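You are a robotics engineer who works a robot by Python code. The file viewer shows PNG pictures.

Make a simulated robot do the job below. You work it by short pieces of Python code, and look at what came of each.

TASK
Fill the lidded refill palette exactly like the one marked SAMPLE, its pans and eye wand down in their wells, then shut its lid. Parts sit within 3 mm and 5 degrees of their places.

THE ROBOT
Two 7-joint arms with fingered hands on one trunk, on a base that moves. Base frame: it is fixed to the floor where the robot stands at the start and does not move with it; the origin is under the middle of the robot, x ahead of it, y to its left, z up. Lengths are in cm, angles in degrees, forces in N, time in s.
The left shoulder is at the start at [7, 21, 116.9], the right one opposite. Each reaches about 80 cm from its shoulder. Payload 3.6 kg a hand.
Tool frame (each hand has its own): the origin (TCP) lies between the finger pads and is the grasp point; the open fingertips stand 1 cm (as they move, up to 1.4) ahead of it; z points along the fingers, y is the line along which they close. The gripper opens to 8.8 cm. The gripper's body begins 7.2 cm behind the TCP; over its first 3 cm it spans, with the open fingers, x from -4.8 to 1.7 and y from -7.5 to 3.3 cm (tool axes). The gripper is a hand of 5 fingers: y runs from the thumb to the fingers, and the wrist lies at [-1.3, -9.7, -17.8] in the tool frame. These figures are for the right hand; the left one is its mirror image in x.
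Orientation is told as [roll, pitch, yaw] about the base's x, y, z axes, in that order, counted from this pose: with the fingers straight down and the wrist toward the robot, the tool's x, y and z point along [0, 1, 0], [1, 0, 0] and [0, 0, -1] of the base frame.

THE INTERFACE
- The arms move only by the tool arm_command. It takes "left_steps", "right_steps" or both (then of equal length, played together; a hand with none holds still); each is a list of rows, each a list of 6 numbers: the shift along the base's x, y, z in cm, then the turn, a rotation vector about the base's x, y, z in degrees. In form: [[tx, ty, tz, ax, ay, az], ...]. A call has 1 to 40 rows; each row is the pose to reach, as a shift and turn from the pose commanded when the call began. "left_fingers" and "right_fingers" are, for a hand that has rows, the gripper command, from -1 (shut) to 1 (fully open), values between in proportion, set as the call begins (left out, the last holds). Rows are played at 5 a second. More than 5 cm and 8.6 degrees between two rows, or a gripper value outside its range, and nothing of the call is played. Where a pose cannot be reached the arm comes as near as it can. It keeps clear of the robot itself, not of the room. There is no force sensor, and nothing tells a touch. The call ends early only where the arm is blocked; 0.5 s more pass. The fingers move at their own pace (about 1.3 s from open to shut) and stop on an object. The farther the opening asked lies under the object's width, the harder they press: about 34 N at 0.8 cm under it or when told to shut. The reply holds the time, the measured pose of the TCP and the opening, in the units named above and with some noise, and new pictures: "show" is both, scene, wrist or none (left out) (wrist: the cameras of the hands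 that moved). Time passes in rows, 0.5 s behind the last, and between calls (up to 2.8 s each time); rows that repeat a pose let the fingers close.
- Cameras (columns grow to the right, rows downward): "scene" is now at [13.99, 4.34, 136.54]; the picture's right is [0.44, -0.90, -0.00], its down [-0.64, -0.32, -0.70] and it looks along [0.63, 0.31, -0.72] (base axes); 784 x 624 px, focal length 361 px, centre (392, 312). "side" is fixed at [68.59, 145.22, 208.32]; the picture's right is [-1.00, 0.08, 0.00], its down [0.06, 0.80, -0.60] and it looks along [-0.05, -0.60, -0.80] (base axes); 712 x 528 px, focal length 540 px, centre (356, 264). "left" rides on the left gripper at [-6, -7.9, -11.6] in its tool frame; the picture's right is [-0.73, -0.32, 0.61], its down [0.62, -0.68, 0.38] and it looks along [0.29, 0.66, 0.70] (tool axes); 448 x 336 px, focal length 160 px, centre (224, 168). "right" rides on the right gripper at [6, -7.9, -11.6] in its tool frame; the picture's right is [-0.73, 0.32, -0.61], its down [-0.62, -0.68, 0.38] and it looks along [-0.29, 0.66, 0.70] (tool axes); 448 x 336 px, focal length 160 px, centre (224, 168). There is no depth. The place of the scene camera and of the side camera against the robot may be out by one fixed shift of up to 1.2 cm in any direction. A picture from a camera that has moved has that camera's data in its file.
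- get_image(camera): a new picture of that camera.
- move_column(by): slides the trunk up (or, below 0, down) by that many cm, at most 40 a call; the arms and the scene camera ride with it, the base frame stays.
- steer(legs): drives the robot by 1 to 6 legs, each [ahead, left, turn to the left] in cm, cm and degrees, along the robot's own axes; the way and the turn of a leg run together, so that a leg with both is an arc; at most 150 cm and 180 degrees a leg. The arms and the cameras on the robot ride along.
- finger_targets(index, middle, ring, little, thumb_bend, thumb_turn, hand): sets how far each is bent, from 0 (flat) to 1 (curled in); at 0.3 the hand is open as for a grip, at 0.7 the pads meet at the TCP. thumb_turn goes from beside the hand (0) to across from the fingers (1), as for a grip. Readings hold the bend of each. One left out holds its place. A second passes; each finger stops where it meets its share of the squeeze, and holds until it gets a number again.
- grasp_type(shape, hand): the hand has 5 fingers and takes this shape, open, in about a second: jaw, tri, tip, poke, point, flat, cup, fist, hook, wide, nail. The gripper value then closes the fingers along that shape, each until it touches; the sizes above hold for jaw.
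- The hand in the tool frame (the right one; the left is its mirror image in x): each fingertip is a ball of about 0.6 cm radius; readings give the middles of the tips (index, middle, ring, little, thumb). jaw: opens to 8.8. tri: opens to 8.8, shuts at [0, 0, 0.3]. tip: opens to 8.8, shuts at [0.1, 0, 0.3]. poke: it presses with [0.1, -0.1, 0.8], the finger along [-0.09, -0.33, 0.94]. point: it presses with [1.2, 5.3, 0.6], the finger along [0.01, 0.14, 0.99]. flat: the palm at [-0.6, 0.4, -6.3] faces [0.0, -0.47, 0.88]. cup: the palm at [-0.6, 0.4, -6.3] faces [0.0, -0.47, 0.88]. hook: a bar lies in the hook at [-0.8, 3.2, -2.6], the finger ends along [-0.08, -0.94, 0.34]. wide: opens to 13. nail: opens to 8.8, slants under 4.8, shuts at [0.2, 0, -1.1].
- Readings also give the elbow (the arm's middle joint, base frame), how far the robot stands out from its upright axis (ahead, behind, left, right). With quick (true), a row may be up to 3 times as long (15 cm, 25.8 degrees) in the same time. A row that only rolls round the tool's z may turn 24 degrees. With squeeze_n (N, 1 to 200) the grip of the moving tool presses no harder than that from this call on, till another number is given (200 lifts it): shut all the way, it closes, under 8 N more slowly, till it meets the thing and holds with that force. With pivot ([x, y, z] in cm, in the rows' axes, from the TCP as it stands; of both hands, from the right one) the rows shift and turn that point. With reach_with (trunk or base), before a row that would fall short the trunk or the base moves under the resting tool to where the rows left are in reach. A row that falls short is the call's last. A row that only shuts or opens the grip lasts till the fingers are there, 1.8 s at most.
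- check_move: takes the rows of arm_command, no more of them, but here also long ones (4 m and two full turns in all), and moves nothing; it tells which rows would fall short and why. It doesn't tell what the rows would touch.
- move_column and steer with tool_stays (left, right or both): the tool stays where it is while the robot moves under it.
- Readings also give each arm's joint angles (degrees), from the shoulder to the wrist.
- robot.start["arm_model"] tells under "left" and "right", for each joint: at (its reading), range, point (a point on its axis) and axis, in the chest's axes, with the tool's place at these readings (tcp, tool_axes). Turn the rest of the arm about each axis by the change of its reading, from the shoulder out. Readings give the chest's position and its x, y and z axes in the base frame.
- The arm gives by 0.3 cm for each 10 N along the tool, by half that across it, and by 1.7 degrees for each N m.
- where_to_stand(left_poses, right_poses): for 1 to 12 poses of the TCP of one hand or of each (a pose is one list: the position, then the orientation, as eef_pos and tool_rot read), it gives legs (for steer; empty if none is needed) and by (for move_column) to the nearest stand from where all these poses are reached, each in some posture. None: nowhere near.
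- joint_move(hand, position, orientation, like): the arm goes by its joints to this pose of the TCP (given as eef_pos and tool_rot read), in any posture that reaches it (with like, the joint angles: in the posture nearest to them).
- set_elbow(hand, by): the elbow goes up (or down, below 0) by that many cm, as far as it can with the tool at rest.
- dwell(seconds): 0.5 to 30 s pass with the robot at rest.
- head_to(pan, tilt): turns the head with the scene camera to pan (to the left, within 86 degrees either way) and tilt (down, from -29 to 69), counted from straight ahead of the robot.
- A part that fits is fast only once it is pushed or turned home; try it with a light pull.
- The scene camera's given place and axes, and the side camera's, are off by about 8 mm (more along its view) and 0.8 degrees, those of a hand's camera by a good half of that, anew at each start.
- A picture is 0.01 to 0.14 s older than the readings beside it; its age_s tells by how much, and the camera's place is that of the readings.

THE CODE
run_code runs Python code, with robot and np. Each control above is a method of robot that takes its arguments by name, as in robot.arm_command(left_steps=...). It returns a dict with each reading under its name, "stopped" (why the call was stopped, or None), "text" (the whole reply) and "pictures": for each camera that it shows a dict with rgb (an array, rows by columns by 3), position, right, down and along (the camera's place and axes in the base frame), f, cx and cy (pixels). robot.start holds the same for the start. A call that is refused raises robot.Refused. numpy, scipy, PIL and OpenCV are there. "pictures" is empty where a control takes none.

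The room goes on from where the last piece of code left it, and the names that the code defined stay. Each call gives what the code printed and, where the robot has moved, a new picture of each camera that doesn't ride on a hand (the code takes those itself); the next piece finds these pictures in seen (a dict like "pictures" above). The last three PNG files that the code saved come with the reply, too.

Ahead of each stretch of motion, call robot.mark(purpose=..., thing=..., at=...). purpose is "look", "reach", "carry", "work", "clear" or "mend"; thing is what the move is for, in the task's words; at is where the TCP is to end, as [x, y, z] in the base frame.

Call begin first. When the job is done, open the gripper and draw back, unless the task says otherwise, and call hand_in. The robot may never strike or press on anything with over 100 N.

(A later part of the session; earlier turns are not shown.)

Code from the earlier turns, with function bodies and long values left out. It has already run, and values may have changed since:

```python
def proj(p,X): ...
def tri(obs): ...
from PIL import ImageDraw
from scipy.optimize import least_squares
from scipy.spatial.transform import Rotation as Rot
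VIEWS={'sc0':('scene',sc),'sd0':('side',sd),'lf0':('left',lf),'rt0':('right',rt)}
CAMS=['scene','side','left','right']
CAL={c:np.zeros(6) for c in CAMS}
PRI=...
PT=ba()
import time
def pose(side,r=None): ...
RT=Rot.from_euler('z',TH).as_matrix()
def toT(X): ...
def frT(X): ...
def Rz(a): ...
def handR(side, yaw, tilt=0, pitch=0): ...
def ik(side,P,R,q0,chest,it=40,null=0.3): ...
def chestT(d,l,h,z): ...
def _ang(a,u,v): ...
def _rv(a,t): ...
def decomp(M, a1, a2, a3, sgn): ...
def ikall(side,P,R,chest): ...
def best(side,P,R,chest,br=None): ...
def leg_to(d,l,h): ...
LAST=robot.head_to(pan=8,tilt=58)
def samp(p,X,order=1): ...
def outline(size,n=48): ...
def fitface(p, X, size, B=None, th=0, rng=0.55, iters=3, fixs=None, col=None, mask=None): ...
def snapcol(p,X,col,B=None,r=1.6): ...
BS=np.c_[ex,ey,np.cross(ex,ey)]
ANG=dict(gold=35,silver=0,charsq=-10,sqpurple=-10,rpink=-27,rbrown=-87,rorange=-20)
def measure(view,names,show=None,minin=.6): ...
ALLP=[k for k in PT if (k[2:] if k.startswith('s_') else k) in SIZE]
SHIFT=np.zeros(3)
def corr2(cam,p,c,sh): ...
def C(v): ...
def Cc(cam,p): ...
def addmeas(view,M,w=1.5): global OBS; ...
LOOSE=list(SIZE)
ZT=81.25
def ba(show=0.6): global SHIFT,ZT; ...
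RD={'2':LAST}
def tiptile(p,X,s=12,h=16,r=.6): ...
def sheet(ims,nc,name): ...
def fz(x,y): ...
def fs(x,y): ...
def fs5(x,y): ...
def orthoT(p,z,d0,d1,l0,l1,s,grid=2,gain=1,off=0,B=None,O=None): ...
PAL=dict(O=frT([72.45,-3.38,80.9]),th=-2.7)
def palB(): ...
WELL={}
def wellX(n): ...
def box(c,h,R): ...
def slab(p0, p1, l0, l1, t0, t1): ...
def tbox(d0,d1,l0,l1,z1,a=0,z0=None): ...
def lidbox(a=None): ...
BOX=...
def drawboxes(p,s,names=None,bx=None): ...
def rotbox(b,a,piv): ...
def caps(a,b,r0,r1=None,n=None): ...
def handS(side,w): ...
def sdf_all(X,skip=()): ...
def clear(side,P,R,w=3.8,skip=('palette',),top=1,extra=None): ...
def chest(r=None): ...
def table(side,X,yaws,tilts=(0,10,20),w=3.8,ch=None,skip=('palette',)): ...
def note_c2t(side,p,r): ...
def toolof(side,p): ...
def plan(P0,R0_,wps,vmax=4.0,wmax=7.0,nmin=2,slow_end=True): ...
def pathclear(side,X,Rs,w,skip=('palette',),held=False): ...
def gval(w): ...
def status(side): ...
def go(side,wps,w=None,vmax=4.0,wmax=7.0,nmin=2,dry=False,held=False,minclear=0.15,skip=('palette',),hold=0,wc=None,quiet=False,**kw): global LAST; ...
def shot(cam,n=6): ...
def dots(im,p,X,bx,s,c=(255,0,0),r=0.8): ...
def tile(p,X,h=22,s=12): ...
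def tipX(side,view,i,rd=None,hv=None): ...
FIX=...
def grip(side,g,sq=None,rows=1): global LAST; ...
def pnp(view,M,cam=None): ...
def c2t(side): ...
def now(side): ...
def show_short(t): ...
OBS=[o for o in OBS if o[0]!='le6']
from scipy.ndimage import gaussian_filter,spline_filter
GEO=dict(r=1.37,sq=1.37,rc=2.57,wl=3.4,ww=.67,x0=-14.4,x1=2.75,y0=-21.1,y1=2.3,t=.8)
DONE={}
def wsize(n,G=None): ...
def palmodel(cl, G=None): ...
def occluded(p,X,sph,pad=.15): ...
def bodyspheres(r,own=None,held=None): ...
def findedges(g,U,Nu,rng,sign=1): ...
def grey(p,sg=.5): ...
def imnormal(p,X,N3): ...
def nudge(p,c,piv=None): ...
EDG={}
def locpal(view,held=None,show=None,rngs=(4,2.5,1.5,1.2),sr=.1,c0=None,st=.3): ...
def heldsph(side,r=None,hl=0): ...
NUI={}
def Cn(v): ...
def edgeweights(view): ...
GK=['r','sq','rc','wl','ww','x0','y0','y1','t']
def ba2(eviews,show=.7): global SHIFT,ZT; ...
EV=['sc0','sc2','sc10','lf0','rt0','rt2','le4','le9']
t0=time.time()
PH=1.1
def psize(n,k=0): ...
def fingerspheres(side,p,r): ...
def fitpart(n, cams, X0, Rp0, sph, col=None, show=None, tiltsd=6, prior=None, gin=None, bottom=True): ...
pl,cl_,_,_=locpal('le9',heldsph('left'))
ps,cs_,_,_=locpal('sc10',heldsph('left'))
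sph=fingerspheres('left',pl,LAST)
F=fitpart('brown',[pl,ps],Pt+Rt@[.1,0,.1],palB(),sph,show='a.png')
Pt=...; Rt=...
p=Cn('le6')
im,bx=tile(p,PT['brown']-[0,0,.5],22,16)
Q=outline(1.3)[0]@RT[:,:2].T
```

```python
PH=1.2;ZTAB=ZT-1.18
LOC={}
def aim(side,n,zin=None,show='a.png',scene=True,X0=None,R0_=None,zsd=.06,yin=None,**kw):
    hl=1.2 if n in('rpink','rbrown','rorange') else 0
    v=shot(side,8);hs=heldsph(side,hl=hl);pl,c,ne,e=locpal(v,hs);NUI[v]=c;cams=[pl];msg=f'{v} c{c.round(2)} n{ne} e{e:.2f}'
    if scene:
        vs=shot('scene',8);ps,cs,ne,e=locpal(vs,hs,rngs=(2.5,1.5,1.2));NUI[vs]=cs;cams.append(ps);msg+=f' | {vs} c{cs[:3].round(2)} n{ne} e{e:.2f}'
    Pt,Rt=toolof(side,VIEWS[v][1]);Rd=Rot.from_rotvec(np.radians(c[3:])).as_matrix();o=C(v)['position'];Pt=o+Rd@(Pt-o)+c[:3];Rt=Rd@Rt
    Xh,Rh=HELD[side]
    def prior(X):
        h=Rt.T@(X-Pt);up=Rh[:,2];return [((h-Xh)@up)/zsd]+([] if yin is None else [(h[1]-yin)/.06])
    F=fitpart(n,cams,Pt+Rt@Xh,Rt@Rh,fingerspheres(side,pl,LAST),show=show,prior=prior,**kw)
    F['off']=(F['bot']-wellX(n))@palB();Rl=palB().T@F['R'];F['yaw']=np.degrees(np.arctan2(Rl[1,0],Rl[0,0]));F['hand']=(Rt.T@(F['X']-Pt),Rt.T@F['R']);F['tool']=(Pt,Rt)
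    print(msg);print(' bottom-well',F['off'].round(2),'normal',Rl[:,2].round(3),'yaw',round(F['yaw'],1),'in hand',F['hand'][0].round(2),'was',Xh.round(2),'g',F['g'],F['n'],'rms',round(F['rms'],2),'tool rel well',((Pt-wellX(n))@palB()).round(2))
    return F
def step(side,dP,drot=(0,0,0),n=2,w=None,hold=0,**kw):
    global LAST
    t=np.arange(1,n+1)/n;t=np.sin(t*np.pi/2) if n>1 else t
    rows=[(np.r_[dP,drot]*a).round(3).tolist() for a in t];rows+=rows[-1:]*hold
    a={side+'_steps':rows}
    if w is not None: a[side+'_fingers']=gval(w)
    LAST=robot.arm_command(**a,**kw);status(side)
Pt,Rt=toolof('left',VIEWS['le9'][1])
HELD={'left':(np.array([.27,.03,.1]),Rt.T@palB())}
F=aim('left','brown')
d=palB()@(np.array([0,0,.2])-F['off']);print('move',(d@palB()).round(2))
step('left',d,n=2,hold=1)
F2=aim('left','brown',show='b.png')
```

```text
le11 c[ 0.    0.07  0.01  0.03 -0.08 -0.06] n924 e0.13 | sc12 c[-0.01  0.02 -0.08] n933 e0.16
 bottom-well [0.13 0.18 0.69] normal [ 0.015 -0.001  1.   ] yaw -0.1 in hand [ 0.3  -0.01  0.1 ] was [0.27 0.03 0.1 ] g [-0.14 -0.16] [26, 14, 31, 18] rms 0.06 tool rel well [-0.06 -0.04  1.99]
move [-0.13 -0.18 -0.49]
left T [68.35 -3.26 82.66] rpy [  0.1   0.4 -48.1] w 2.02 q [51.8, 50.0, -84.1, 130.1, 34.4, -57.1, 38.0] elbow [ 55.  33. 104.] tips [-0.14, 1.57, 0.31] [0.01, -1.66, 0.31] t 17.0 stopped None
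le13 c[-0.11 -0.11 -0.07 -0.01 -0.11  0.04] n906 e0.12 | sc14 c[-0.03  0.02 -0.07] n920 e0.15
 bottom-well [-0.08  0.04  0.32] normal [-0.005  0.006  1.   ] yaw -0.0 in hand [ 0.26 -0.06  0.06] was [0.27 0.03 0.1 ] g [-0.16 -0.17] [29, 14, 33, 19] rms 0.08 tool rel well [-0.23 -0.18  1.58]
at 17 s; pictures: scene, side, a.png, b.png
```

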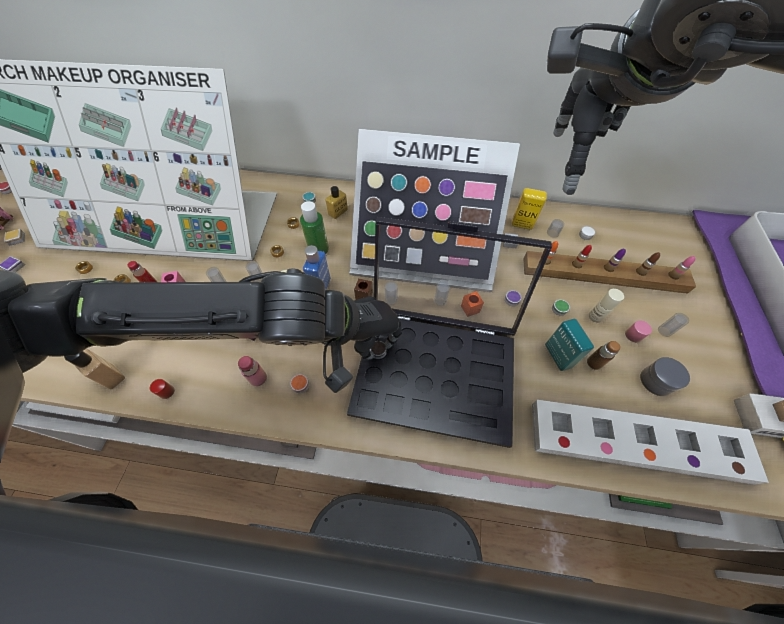

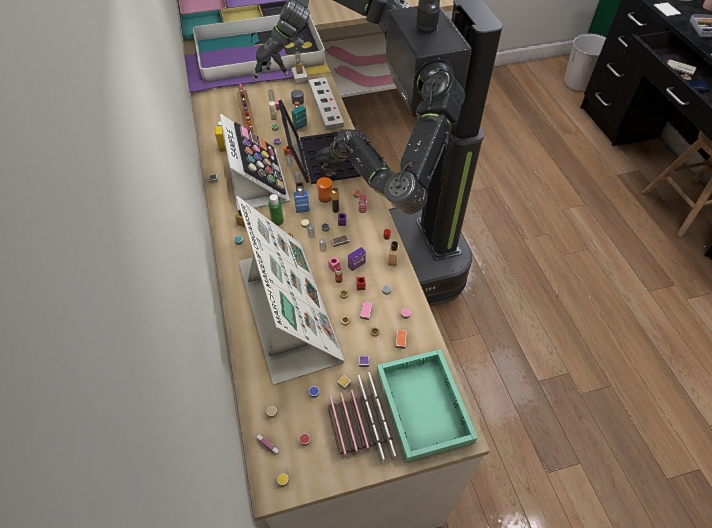

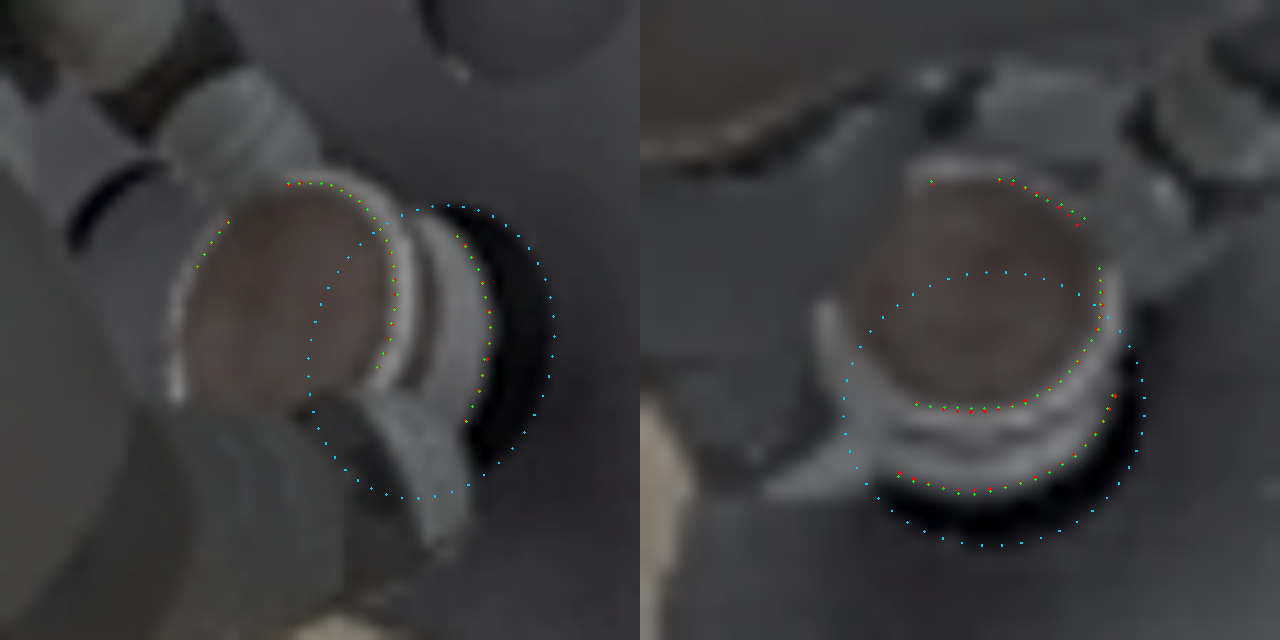

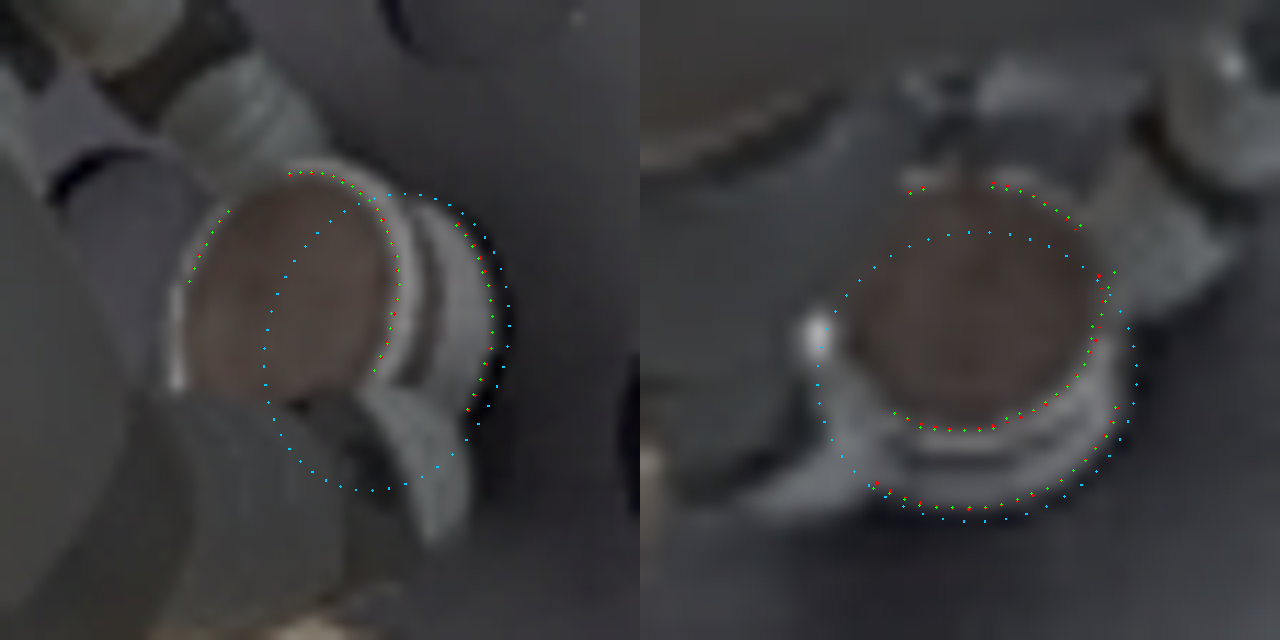

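```python
step('left',palB()@np.array([.06,-.035,-.6]),n=2,hold=1)
HELD['left']=F2['hand']
F3=aim('left','brown',show='b.png',bottom=False)
```

```text
left T [68.29 -3.25 82.13] rpy [  0.2   0.3 -48.1] w 2.06 q [51.2, 49.8, -84.3, 129.5, 33.6, -56.6, 38.0] elbow [ 55.  33. 103.] tips [-0.14, 1.57, 0.31] [0.08, -1.7, 0.29] t 17.8 stopped None
le15 c[-0.   -0.16 -0.04 -0.   -0.03  0.02] n899 e0.13 | sc16 c[-0.02  0.02 -0.07] n923 e0.15
 bottom-well [-0.02 -0.   -0.23] normal [-0.015  0.     1.   ] yaw -0.1 in hand [ 0.32 -0.01  0.09] was [ 0.26 -0.06  0.06] g [-0.15 -0.18] [28, 30] rms 0.06 tool rel well [-0.26 -0.23  1.06]
at 18 s; pictures: scene, side, b.png
```

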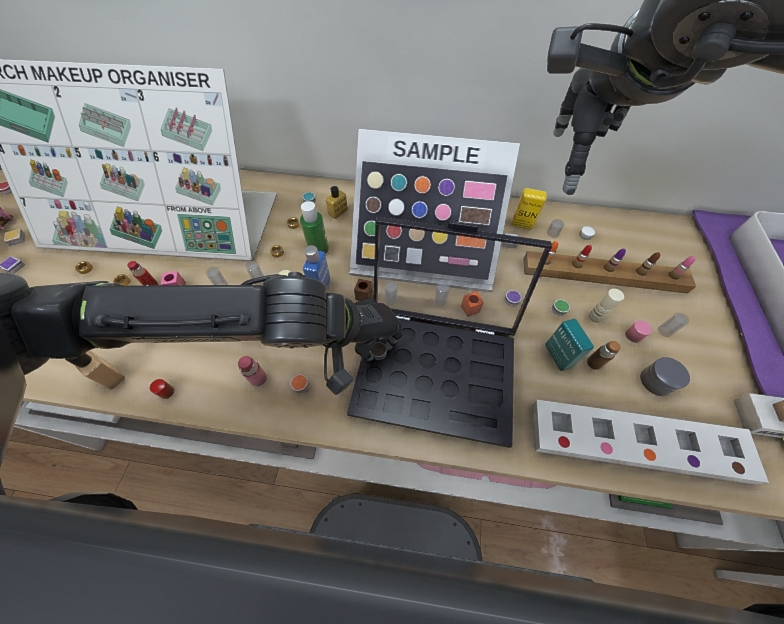

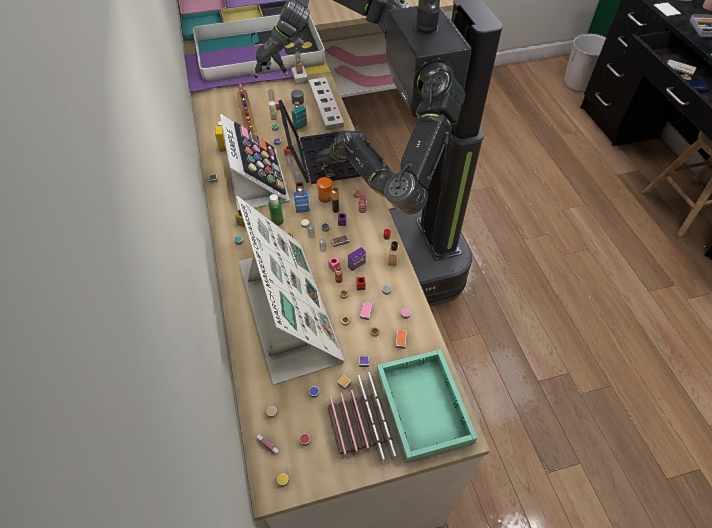

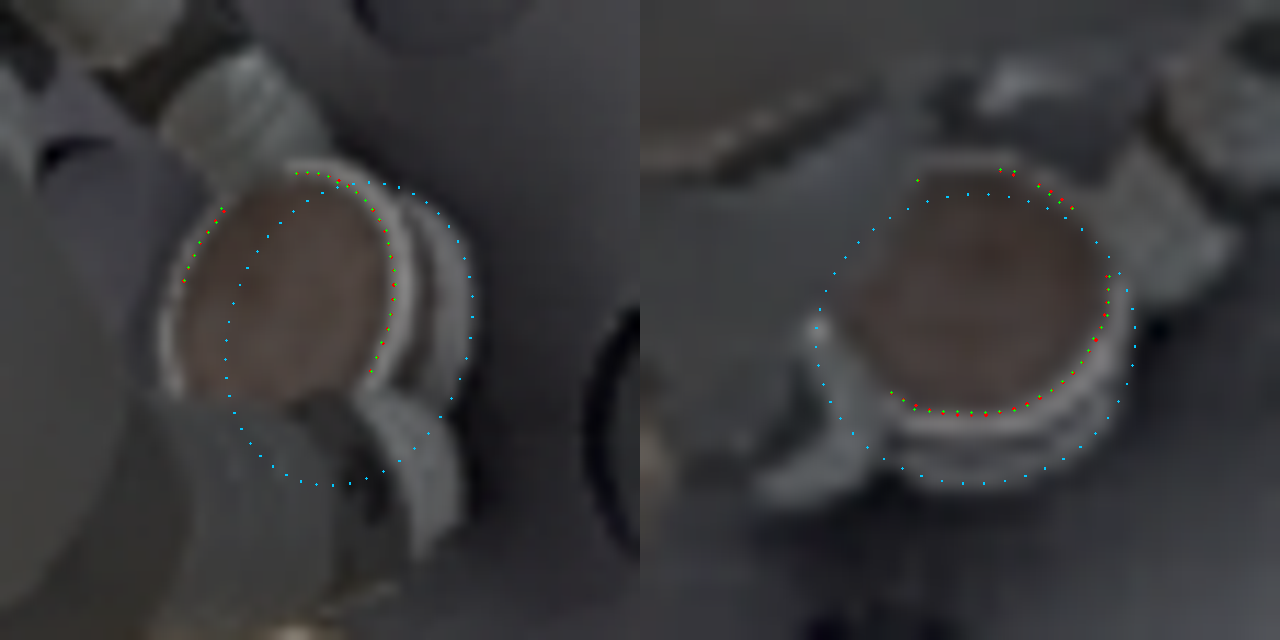

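```python
CMD={'left':[F3['tool'][0].copy(),handR('left',-48)],'right':[now('right')[0],now('right')[1]]}
ERR={'left':[],'right':[]}
def send(side,rows,**kw):
    global LAST
    rows=np.array(rows,float).round(3)
    LAST=robot.arm_command(**{side+'_steps':rows.tolist()},**kw)
    P,R=now(side)
    if LAST['stopped']: CMD[side]=[P,R];print('STOPPED',LAST['stopped'])
    else:
        CMD[side]=[CMD[side][0]+rows[-1,:3],Rot.from_rotvec(np.radians(rows[-1,3:])).as_matrix()@CMD[side][1]]
        ERR[side].append(np.r_[toT(P-CMD[side][0]),toT(np.degrees(Rot.from_matrix(R@CMD[side][1].T).as_rotvec()))])
def status(side):
    P,R=now(side);print(side,'T',toT(P).round(2),'err',ERR[side][-1].round(2) if ERR[side] else '','w',LAST[side+'_width'],'q',np.round(LAST[side+'_joint angles']).astype(int).tolist(),'elb',toT(LAST[side+'_elbow']).round(0),'tips',LAST[side+'_fingertips'][0],LAST[side+'_fingertips'][4],'t',LAST['time_s'])
def go(side,wps,w=None,vmax=4.0,wmax=7.0,nmin=2,dry=False,held=False,minclear=0.15,skip=('palette',),hold=0,wc=None,**kw):
    P0_,R0_=CMD[side];rows,X,Rs=plan(P0_,R0_,wps,vmax,wmax,nmin)
    if hold: rows=np.vstack([rows]+[rows[-1:]]*hold)
    pc=pathclear(side,X,Rs,wc or max(LAST[side+'_width'] if w is None else w,2.6),skip,held)
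    ck=robot.check_move(**{side+'_steps':rows.round(3).tolist()});ok=ck['text'].startswith('every row is in reach')
    print('rows',len(rows),'clear',pc,'' if ok else ck['text'][:600])
    if dry: return rows
    assert pc[0][0]>=minclear,('too close',pc)
    assert ok
    if w is not None: kw[side+'_fingers']=gval(w)
    send(side,rows,**kw);status(side)
def step(side,dP,drot=(0,0,0),n=2,w=None,hold=0,**kw):
    t=np.arange(1,n+1)/n;t=np.sin(t*np.pi/2) if n>1 else t
    rows=[np.r_[dP,drot]*a for a in t];rows+=rows[-1:]*hold
    if w is not None: kw[side+'_fingers']=gval(w)
    send(side,rows,**kw);status(side)
def grip(side,w,sq=None,rows=1):
    kw={} if sq is None else dict(squeeze_n=sq)
    send(side,[[0]*6]*rows,**{side+'_fingers':gval(w)},**kw);status(side)
robot.mark(purpose='clear',thing='brown round pan',at=CMD['left'][0].round(1).tolist())
grip('left',3.7)
HELD['left']=(F3['hand'][0]+[0,0,.25],F3['hand'][1])
F4=aim('left','brown',show='b.png',bottom=False,zsd=.5)
Y=range(-90,1,15)
table('left',PT['orange']-[0,0,.3],Y,(0,8,15));table('left',wellX('orange')+[0,0,.7],Y,(0,8,15),3.2)
```

```text
left T [68.26 -3.27 82.17] err [ 0.01  0.14  0.06  0.35  0.08 -0.12] w 3.64 q [51, 50, -84, 130, 34, -57, 38] elb [ 55.  33. 103.] tips [-0.04, 2.46, 0.47] [-0.04, -2.56, 0.29] t 19.6
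le17 c[-0.   -0.15 -0.05  0.   -0.03  0.02] n884 e0.13 | sc18 c[-0.01  0.02 -0.07] n909 e0.16
 bottom-well [-0.07 -0.03 -0.35] normal [-0.027  0.012  1.   ] yaw -0.0 in hand [ 0.29 -0.02  0.23] was [ 0.32 -0.01  0.34] g [-0.16 -0.18] [41, 45] rms 0.07 tool rel well [-0.29 -0.24  1.09]
  t 0 -90:2.1pinkbo/th[16] -75:2.3pinkbo/th[12] -60:2.6pinkbo/th[7] -45:2.6pinkbo/cu[4] -30:2.0pinkbo/cu[0] -15:1.6pinkbo/cu[-1] 0:1.1pinkbo/cu[-1]
  t 8 -90:2.2pinkbo/th[12] -75:2.5pinkbo/th[7] -60:2.9pinkbo/th[4] -45:2.9pinkbo/cu[0] -30:2.4pinkbo/cu[-1] -15:2.1pinkbo/cu[-1] 0:1.7pinkbo/cu[-1]
  t 15 -90:2.3pinkbo/th[9] -75:2.5pinkbo/th[4] -60:2.9pinkbo/th[1] -45:3.2pinkbo/cu[-1] -30:2.8pinkbo/cu[-1] -15:2.6pinkbo/cu[-1] 0:2.2pinkbo/cu[-1]
  t 0 -90:-0.6lid/cu[40] -75:-0.8lid/cu[34] -60:-0.8lid/cu[30] -45:-0.5lid/cu[27] -30:0.1lid/cu[24] -15:0.1lid/cu[16] 0:0.3lid/cu[12]
  t 8 -90:0.1lid/cu[34] -75:-0.2lid/cu[30] -60:-0.2lid/cu[27] -45:0.1lid/cu[25] -30:0.3lid/cu[18] -15:0.2lid/cu[13] 0:0.3lid/cu[11]
  t 15 -90:0.7lid/cu[30] -75:0.5lid/cu[26] -60:0.4lid/cu[25] -45:0.5lid/cu[20] -30:0.5lid/cu[14] -15:0.3lid/cu[11] 0:0.3lid/cu[10]
at 20 s; pictures: scene, side, b.png
```

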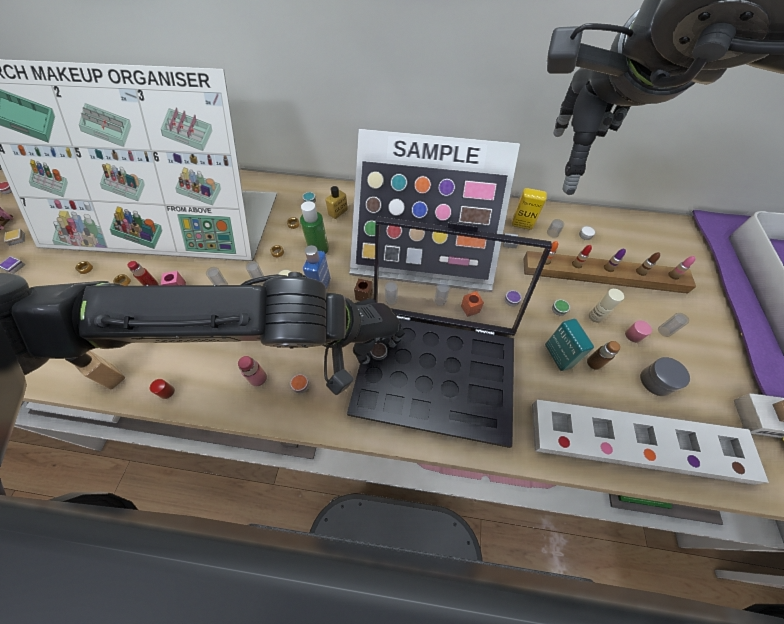

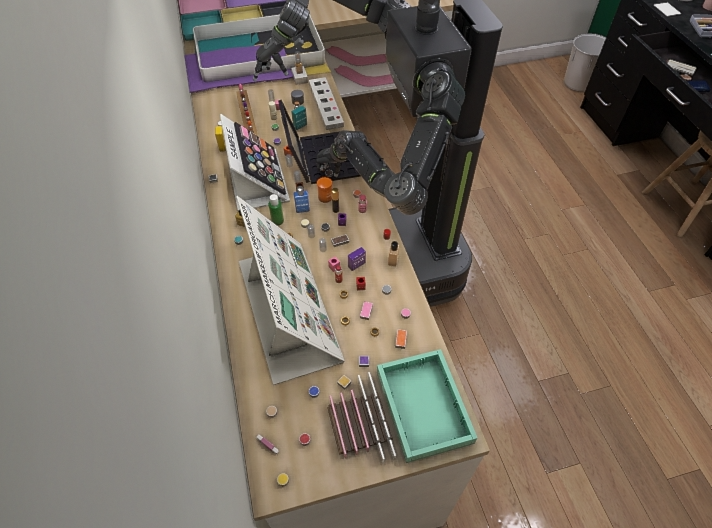

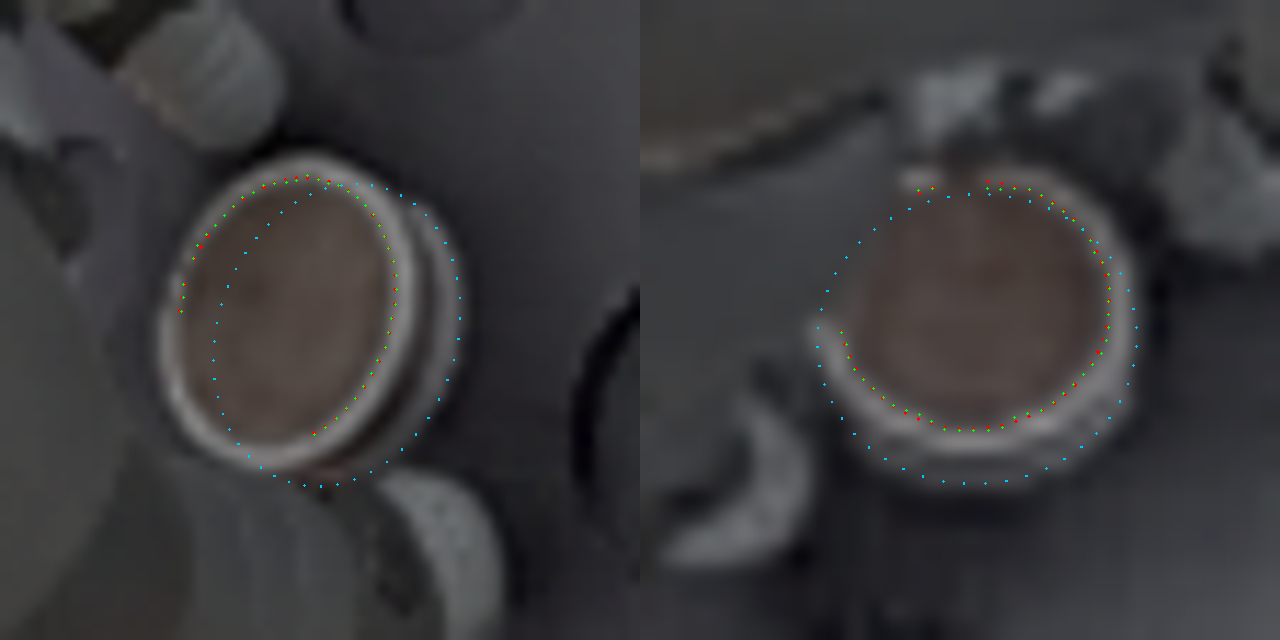

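```python
p=Cn('le11');g=grey(p);B=palB()
for n in('silver','rorange','wand','yellow','tan','rbrown'):
    Q,N=outline(wsize(n));X=wellX(n)+Q@B[:,:2].T;N3=N@B[:,:2].T;vd=X-p['position'];vd/=np.linalg.norm(vd,axis=1)[:,None];k=(vd*N3).sum(1)>.4
    U,nn=imnormal(p,X[k]-[0,0,.42],N3[k]);e,s=findedges(g,U,nn,1.5,-1);U0,n0=imnormal(p,X[k],N3[k]);e0,s0=findedges(g,U0,n0,1.2)
    wd=((U0-U)*nn).sum(1);print(n,'px',wd.mean().round(1),'depth',np.median(.42*(wd+e0-e)/wd).round(2))
# the sample palette's face corners
obs={'TL':[('rt2',(244/3,171/3)),('lf2',(847/3,239/3)),('sc2',(727/2,323/2))],'TR':[('rt2',(588/3,460/3)),('sc2',(1015/2,351/2))],'BL':[('lf2',(998/3,427/3)),('sc0',fz(314,415))]}
S=np.array([PT[k] for k in PT if k.startswith('s_')]);c0=S.mean(0);nrm=np.linalg.svd(S-c0)[2][2];nrm*=np.sign(nrm[2])
for k,o in obs.items():
    X,e=tri([(Cn(a),*b) for a,b in o]);print(k,round((X-c0)@nrm,2),np.round(e,2))
ims=[]
for vv in('lf2','rt2'):
    p=Cn(vv);im,bx=tile(p,PT['s_green'] if vv=='rt2' else PT['s_purple'],20,16);X=PT['s_green'] if vv=='rt2' else PT['s_purple'];Q=outline(1.3)[0]@BS[:,:2].T
    dots(im,p,X+Q-nrm*.6,bx,16,(0,255,0));dots(im,p,X+Q-nrm*.8,bx,16,(255,0,0));ims.append(im)
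sheet(ims,2,'a.png')
```

```text
silver px 2.9 depth 0.45
rorange px 3.2 depth 0.44
wand px 3.7 depth 0.47
yellow px 2.6 depth 0.41
tan px 2.4 depth 0.43
rbrown px 2.2 depth 0.43
TL -0.98 [0.04 0.05 0.08]
TR -0.55 [0. 0.]
BL -0.88 [0.1 0.1]
at 20 s; pictures: a.png
```

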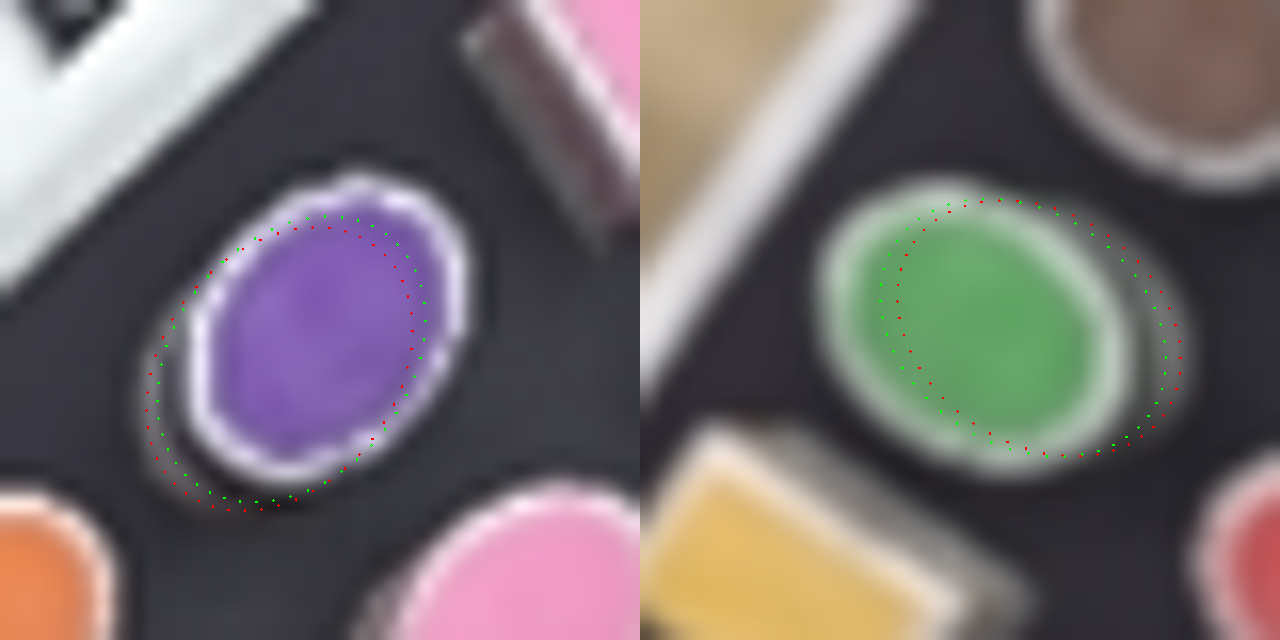

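```python
MOVED={'brown'};DONE['brown']=F4['X']
def locview(v,target=None):
    M=measure(v,[k for k in ALLP if k not in MOVED],None,.8);p=C(v)
    L={k:f for k,f in M.items() if k!=target and (k.startswith('s_') or sum(o[1]==k for o in OBS)>3)}
    side=VIEWS[v][0];Pc,_=toolof(side,VIEWS[v][1]);pr=(np.array(RD[v][side+'_eef_pos'])-Pc)/2
    X=np.array([PT[n] for n in L]).reshape(-1,3);U=np.array([proj(p,f['X']) for f in L.values()]).reshape(-1,2)
    s=least_squares(lambda c:np.r_[(proj(nudge(p,c),X)-U).ravel()/.2,(c[:3]-pr)/.07,c[3:]/.06],np.zeros(6),loss='soft_l1',x_scale=.1)
    NUI[v]=s.x;return nudge(p,s.x),s.x,M,len(L)
def truetool(side,v):
    c=NUI[v];Pt,Rt=toolof(side,VIEWS[v][1]);Rd=Rot.from_rotvec(np.radians(c[3:])).as_matrix();o=C(v)['position'];return o+Rd@(Pt-o)+c[:3],Rd@Rt
GD=.30
def graspP(X,R,gd=None): return X-[0,0,GD if gd is None else gd]-R@[0,0,.33]
def sight(side,n,show='a.png',th=None):
    v=shot(side,6);p,c,M,nl=locview(v,n);X0=PT[n].copy();X0[2]=ZT
    F=fitpart(n,[p],X0,RT@Rz(ANG.get(n,0) if th is None else th),fingerspheres(side,p,LAST),prior=lambda X:[(X[2]-ZT)/.003],tiltsd=.3,show=show,bottom=False)
    Pt,Rt=truetool(side,v);Rl=RT.T@F['R'];F['yaw']=np.degrees(np.arctan2(Rl[1,0],Rl[0,0]))
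    print(v,'c',c.round(2),'lm',nl,'| part T',toT(F['X']).round(2),'moved',toT(F['X']-PT[n]).round(2),'yaw',round(F['yaw'],1),F['g'],F['n'],round(F['rms'],2),'| tool-cmd',toT(Pt-CMD[side][0]).round(2))
    F['tool']=(Pt,Rt);F['view']=v;F['M']=M;return F
def descend(side,n,F,R=None,gd=None,sq=6,close=True):
    Pt,Rt=F['tool'];Pc,Rc=CMD[side];R=Rc if R is None else R
    G=graspP(F['X'],R,gd)-(Pt-Pc)*.7
    up=Pc[2]-G[2];go(side,[(G+[0,0,up*.55],R),(G,R)],vmax=1.5,hold=0)
    if close: closeon(side,n,F,sq)
def closeon(side,n,F,sq=6):
    grip(side,0,sq);MOVED.add(n)
    v=shot(side,6);p,c,M,nl=locview(v);Pt,Rt=truetool(side,v)
    G=fitpart(n,[p],Pt+Rt@[0,0,.33]+[0,0,GD],F['R'],fingerspheres(side,p,LAST),prior=lambda X:[(X[2]-ZT)/.003],show='b.png',bottom=False)
    HELD[side]=(Rt.T@(G['X']-Pt),Rt.T@G['R']);print(v,'c',c.round(2),'lm',nl,'in hand',HELD[side][0].round(2),'tilt',round(G['tilt'],1),G['g'],G['n'],round(G['rms'],2),'tool-cmd',toT(Pt-CMD[side][0]).round(2))
robot.mark(purpose='reach',thing='orange round pan',at=PT['orange'].round(1).tolist())
P,R=CMD['left'];R2=handR('left',-82,12);G=graspP(PT['orange'],R2)
go('left',[(P+[0,0,3],R),(frT([63.5,2,88]),handR('left',-70,8)),(G+[0,0,5.5],R2),(G+[0,0,2.4],R2)],w=3.9)
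F=sight('left','orange')
```

```text
rows 9 clear ((2.34, 'pinkbottle', 'thumb'), '49/50') 
left T [61.85  7.91 83.54] err [ 0.22  0.02 -0.19  0.1   0.    0.11] w 3.79 q [55, 80, -93, 140, 58, -33, -22] elb [ 44.  41. 112.] tips [-0.02, 2.5, 0.38] [-0.04, -2.56, 0.29] t 22.1
le19 c [ 0.03 -0.05  0.02  0.    0.    0.  ] lm 0 | part T [61.9   7.89 81.3 ] moved [ 0.19 -0.01 -0.01] yaw 0.0 [-0.13] [60] 0.1 | tool-cmd [ 0.22  0.02 -0.19]
at 22 s; pictures: scene, side, a.png
```

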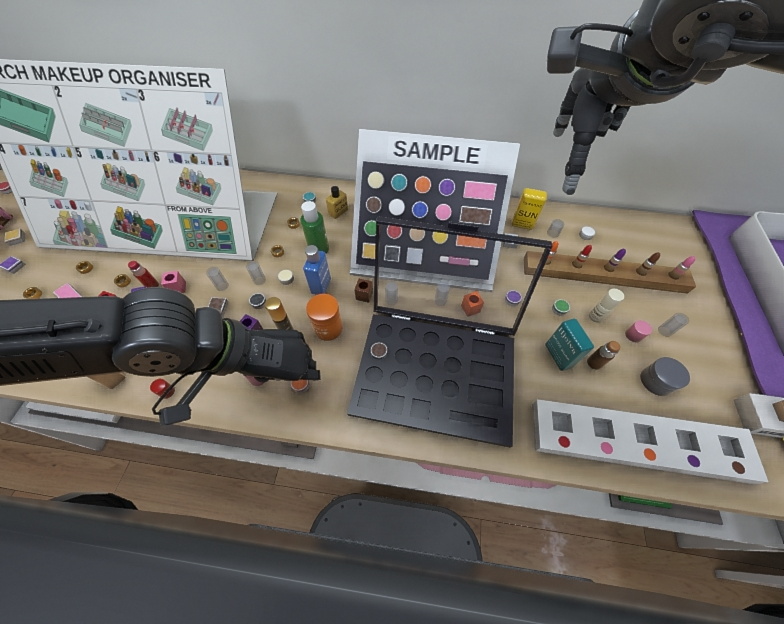

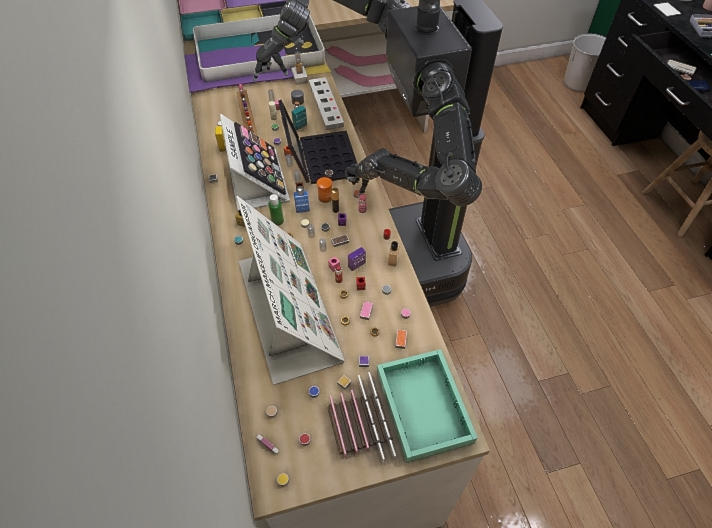

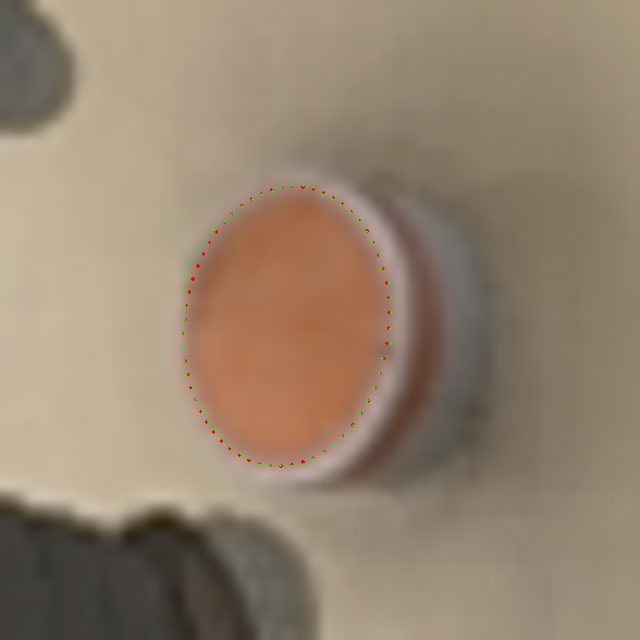

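```python
_lv=locview
def locview(v,target=None):
    p,c,M,nl=_lv(v,target);X=np.array([wellX(n) for n in WELL]);U=proj(p,X);d=(X-p['position'])@p['along']
    vis=(d>3)&(U>8).all(1)&(U<[440,328]).all(1)&~occluded(p,X,bodyspheres(RD[v],VIEWS[v][0])[:-1 or None],-.3)
    if vis.sum()>=6 and np.linalg.norm(X[vis]-p['position'],axis=1).min()<28 and toT(p['position'])[0]<74:
        p2,c2,ne,e=locpal(v,None,c0=c,rngs=(3,2,1.5,1.2),st=.15)
        if ne>200 and e<.25: NUI[v]=c2;return p2,c2,M,f'pal{ne}'
    return p,c,M,nl
F=sight('left','orange')
descend('left','orange',F)
```

```text
le20 c [-0.15 -0.1   0.04  0.05  0.03 -0.01] lm pal826 | part T [61.71  7.89 81.3 ] moved [ 0.01 -0.01 -0.01] yaw 0.0 [-0.13] [60] 0.11 | tool-cmd [ 0.03  0.01 -0.18]
rows 4 clear ((2.38, 'pinkbottle', 'thumb'), '0/50') 
left T [61.62  7.96 81.39] err [ 0.    0.08 -0.05  0.13 -0.    0.17] w 3.79 q [52, 78, -94, 137, 54, -31, -21] elb [ 45.  41. 111.] tips [-0.02, 2.5, 0.38] [-0.04, -2.56, 0.29] t 23.3
left T [61.62  7.95 81.4 ] err [-0.    0.08 -0.05  0.13  0.    0.17] w 2.24 q [52, 78, -94, 137, 54, -31, -21] elb [ 45.  41. 111.] tips [-0.01, 1.61, 0.3] [-0.01, -1.79, 0.18] t 24.9
le21 c [-0.12 -0.04 -0.02  0.05  0.06 -0.03] lm pal746 in hand [0.12 0.11 0.06] tilt 4.2 [-0.16] [31] 0.12 tool-cmd [-0.08  0.11 -0.11]
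at 25 s; pictures: scene, side, a.png, b.png
```

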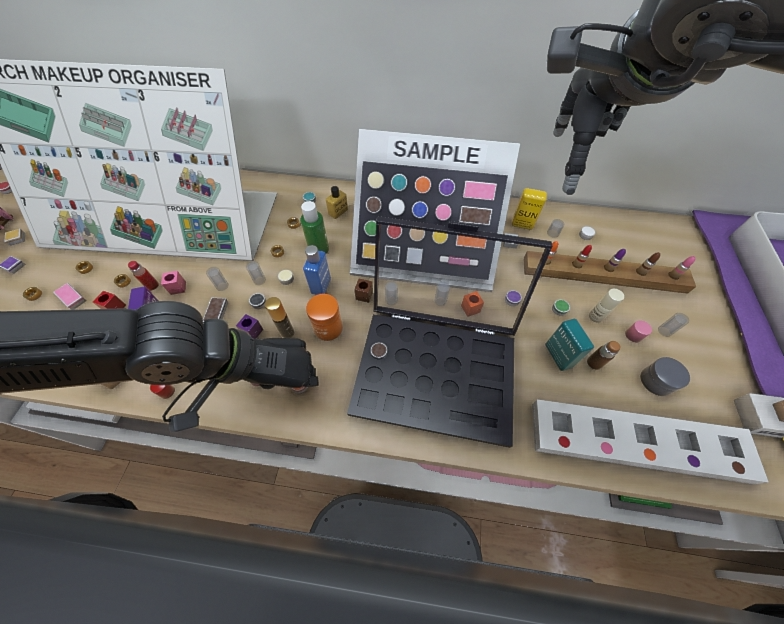

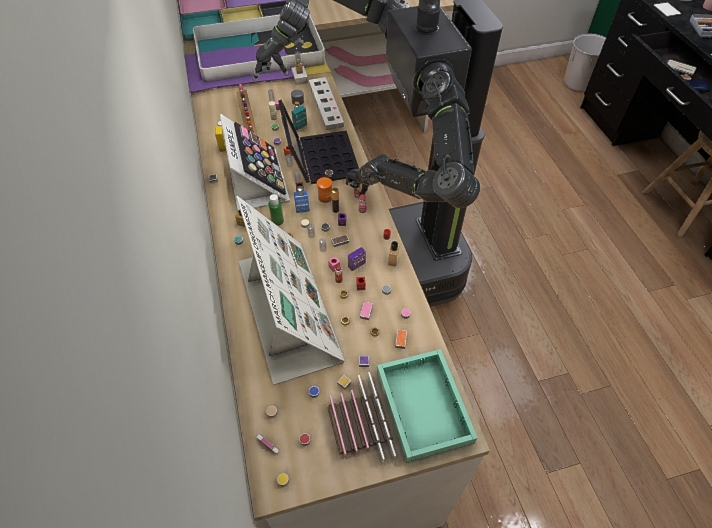

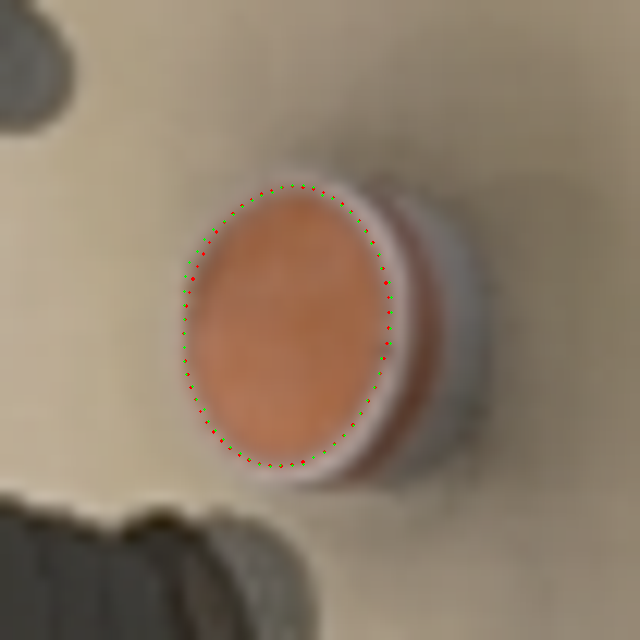

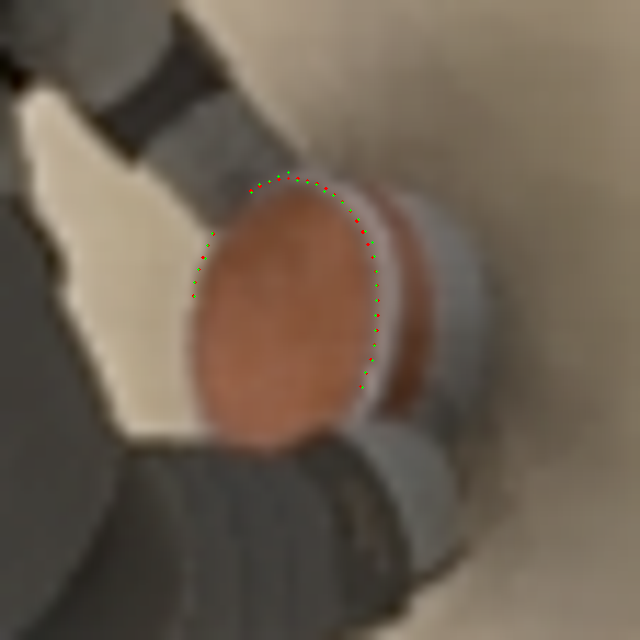

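```python
def overwell(side,n,R,h=.55):
    return wellX(n)+[0,0,h+PH]-R@HELD[side][0]
robot.mark(purpose='carry',thing='orange round pan',at=(wellX('orange')+[0,0,.9]).round(1).tolist())
P,R=CMD['left'];R2=handR('left',-42,12);W=overwell('left','orange',R2)
HELD['left']=(np.array([.1,.05,.06]),R.T@RT)
go('left',[(P+[0,0,4.5],R),(W+frT([-1.5,1.5,4.3]),handR('left',-46,12)),(W+[0,0,2.2],R2),(W,R2)],held=True,vmax=3.5,hold=1)
F=aim('left','orange')
```

```text
rows 12 clear ((0.8, 'lid', 'curled'), '49/50') 
left T [ 71.86 -11.12  82.77] err [ 0.01  0.08 -0.07  0.11  0.27 -0.13] w 2.24 q [62, 27, -95, 120, 23, -74, 54] elb [ 63.  22. 103.] tips [-0.01, 1.61, 0.3] [-0.02, -1.67, 0.18] t 27.8
le22 c[ 0.01 -0.2  -0.1  -0.01 -0.09  0.01] n672 e0.15 | sc23 c[-0.01  0.01 -0.04] n690 e0.15
 bottom-well [-0.15 -0.04  0.51] normal [ 0.024 -0.004  1.   ] yaw 42.8 in hand [ 0.11 -0.01 -0.02] was [0.1  0.05 0.06] g [-0.11 -0.17] [29, 19, 0, 9] rms 0.09 tool rel well [-0.17 -0.13  1.66]
at 28 s; pictures: scene, side, a.png
```

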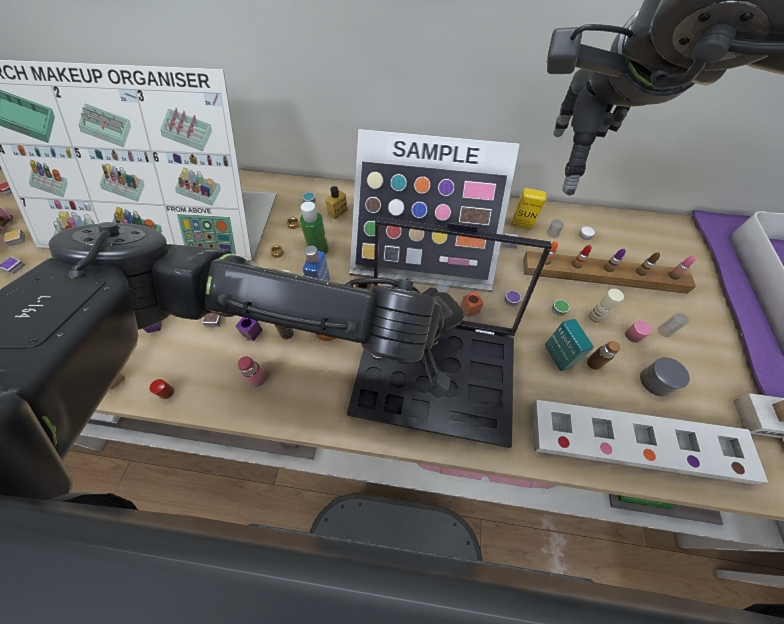

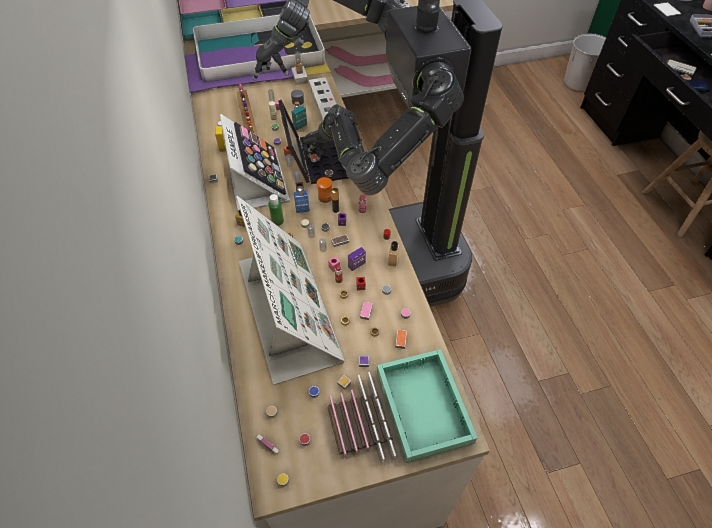

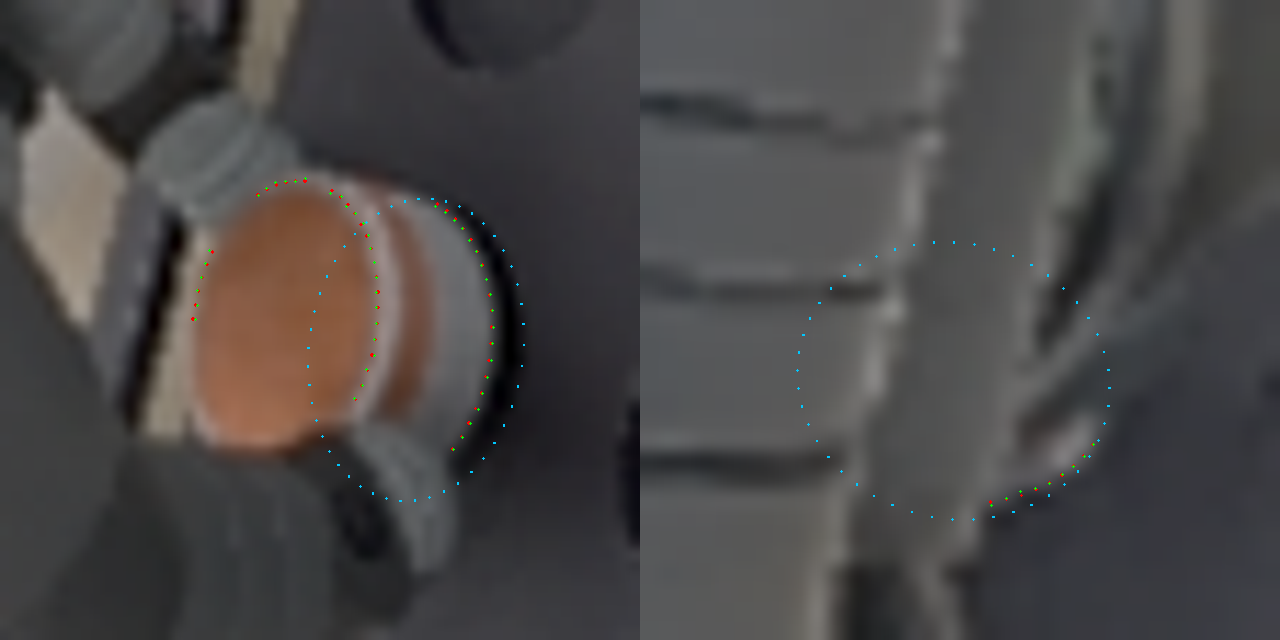

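```python
def insert(side,off,depth=.24,dyaw=0,piv=None):
    d=palB()@(np.array([0,0,-depth])-np.array(off));h=off[2]
    rows=[[d[0],d[1],-h*.3,0,0,dyaw],[d[0],d[1],-h*.75,0,0,dyaw],[d[0],d[1],d[2],0,0,dyaw],[d[0],d[1],d[2],0,0,dyaw]]
    send(side,rows);status(side)
HELD['left']=(np.array([.12,.01,.02]),F['hand'][1])
insert('left',[-.11,-.05,.48],.27)
F=aim('left','orange',bottom=False,scene=False,zsd=.03)
```

```text
left T [ 72.18 -11.14  82.08] err [ 0.22  0.   -0.01  0.11  0.17 -0.23] w 2.36 q [62, 27, -95, 119, 22, -74, 54] elb [ 62.  23. 103.] tips [-0.01, 1.61, 0.3] [0.05, -1.72, 0.24] t 28.6
le24 c[-0.05 -0.18  0.02 -0.02 -0.07  0.1 ] n647 e0.14
 bottom-well [ 0.11 -0.1  -0.16] normal [0.02  0.057 0.998] yaw 42.8 in hand [0.09 0.02 0.01] was [0.12 0.01 0.02] g [-0.14] [32] rms 0.07 tool rel well [ 0.06 -0.09  1.03]
at 29 s; pictures: scene, side, a.png
```

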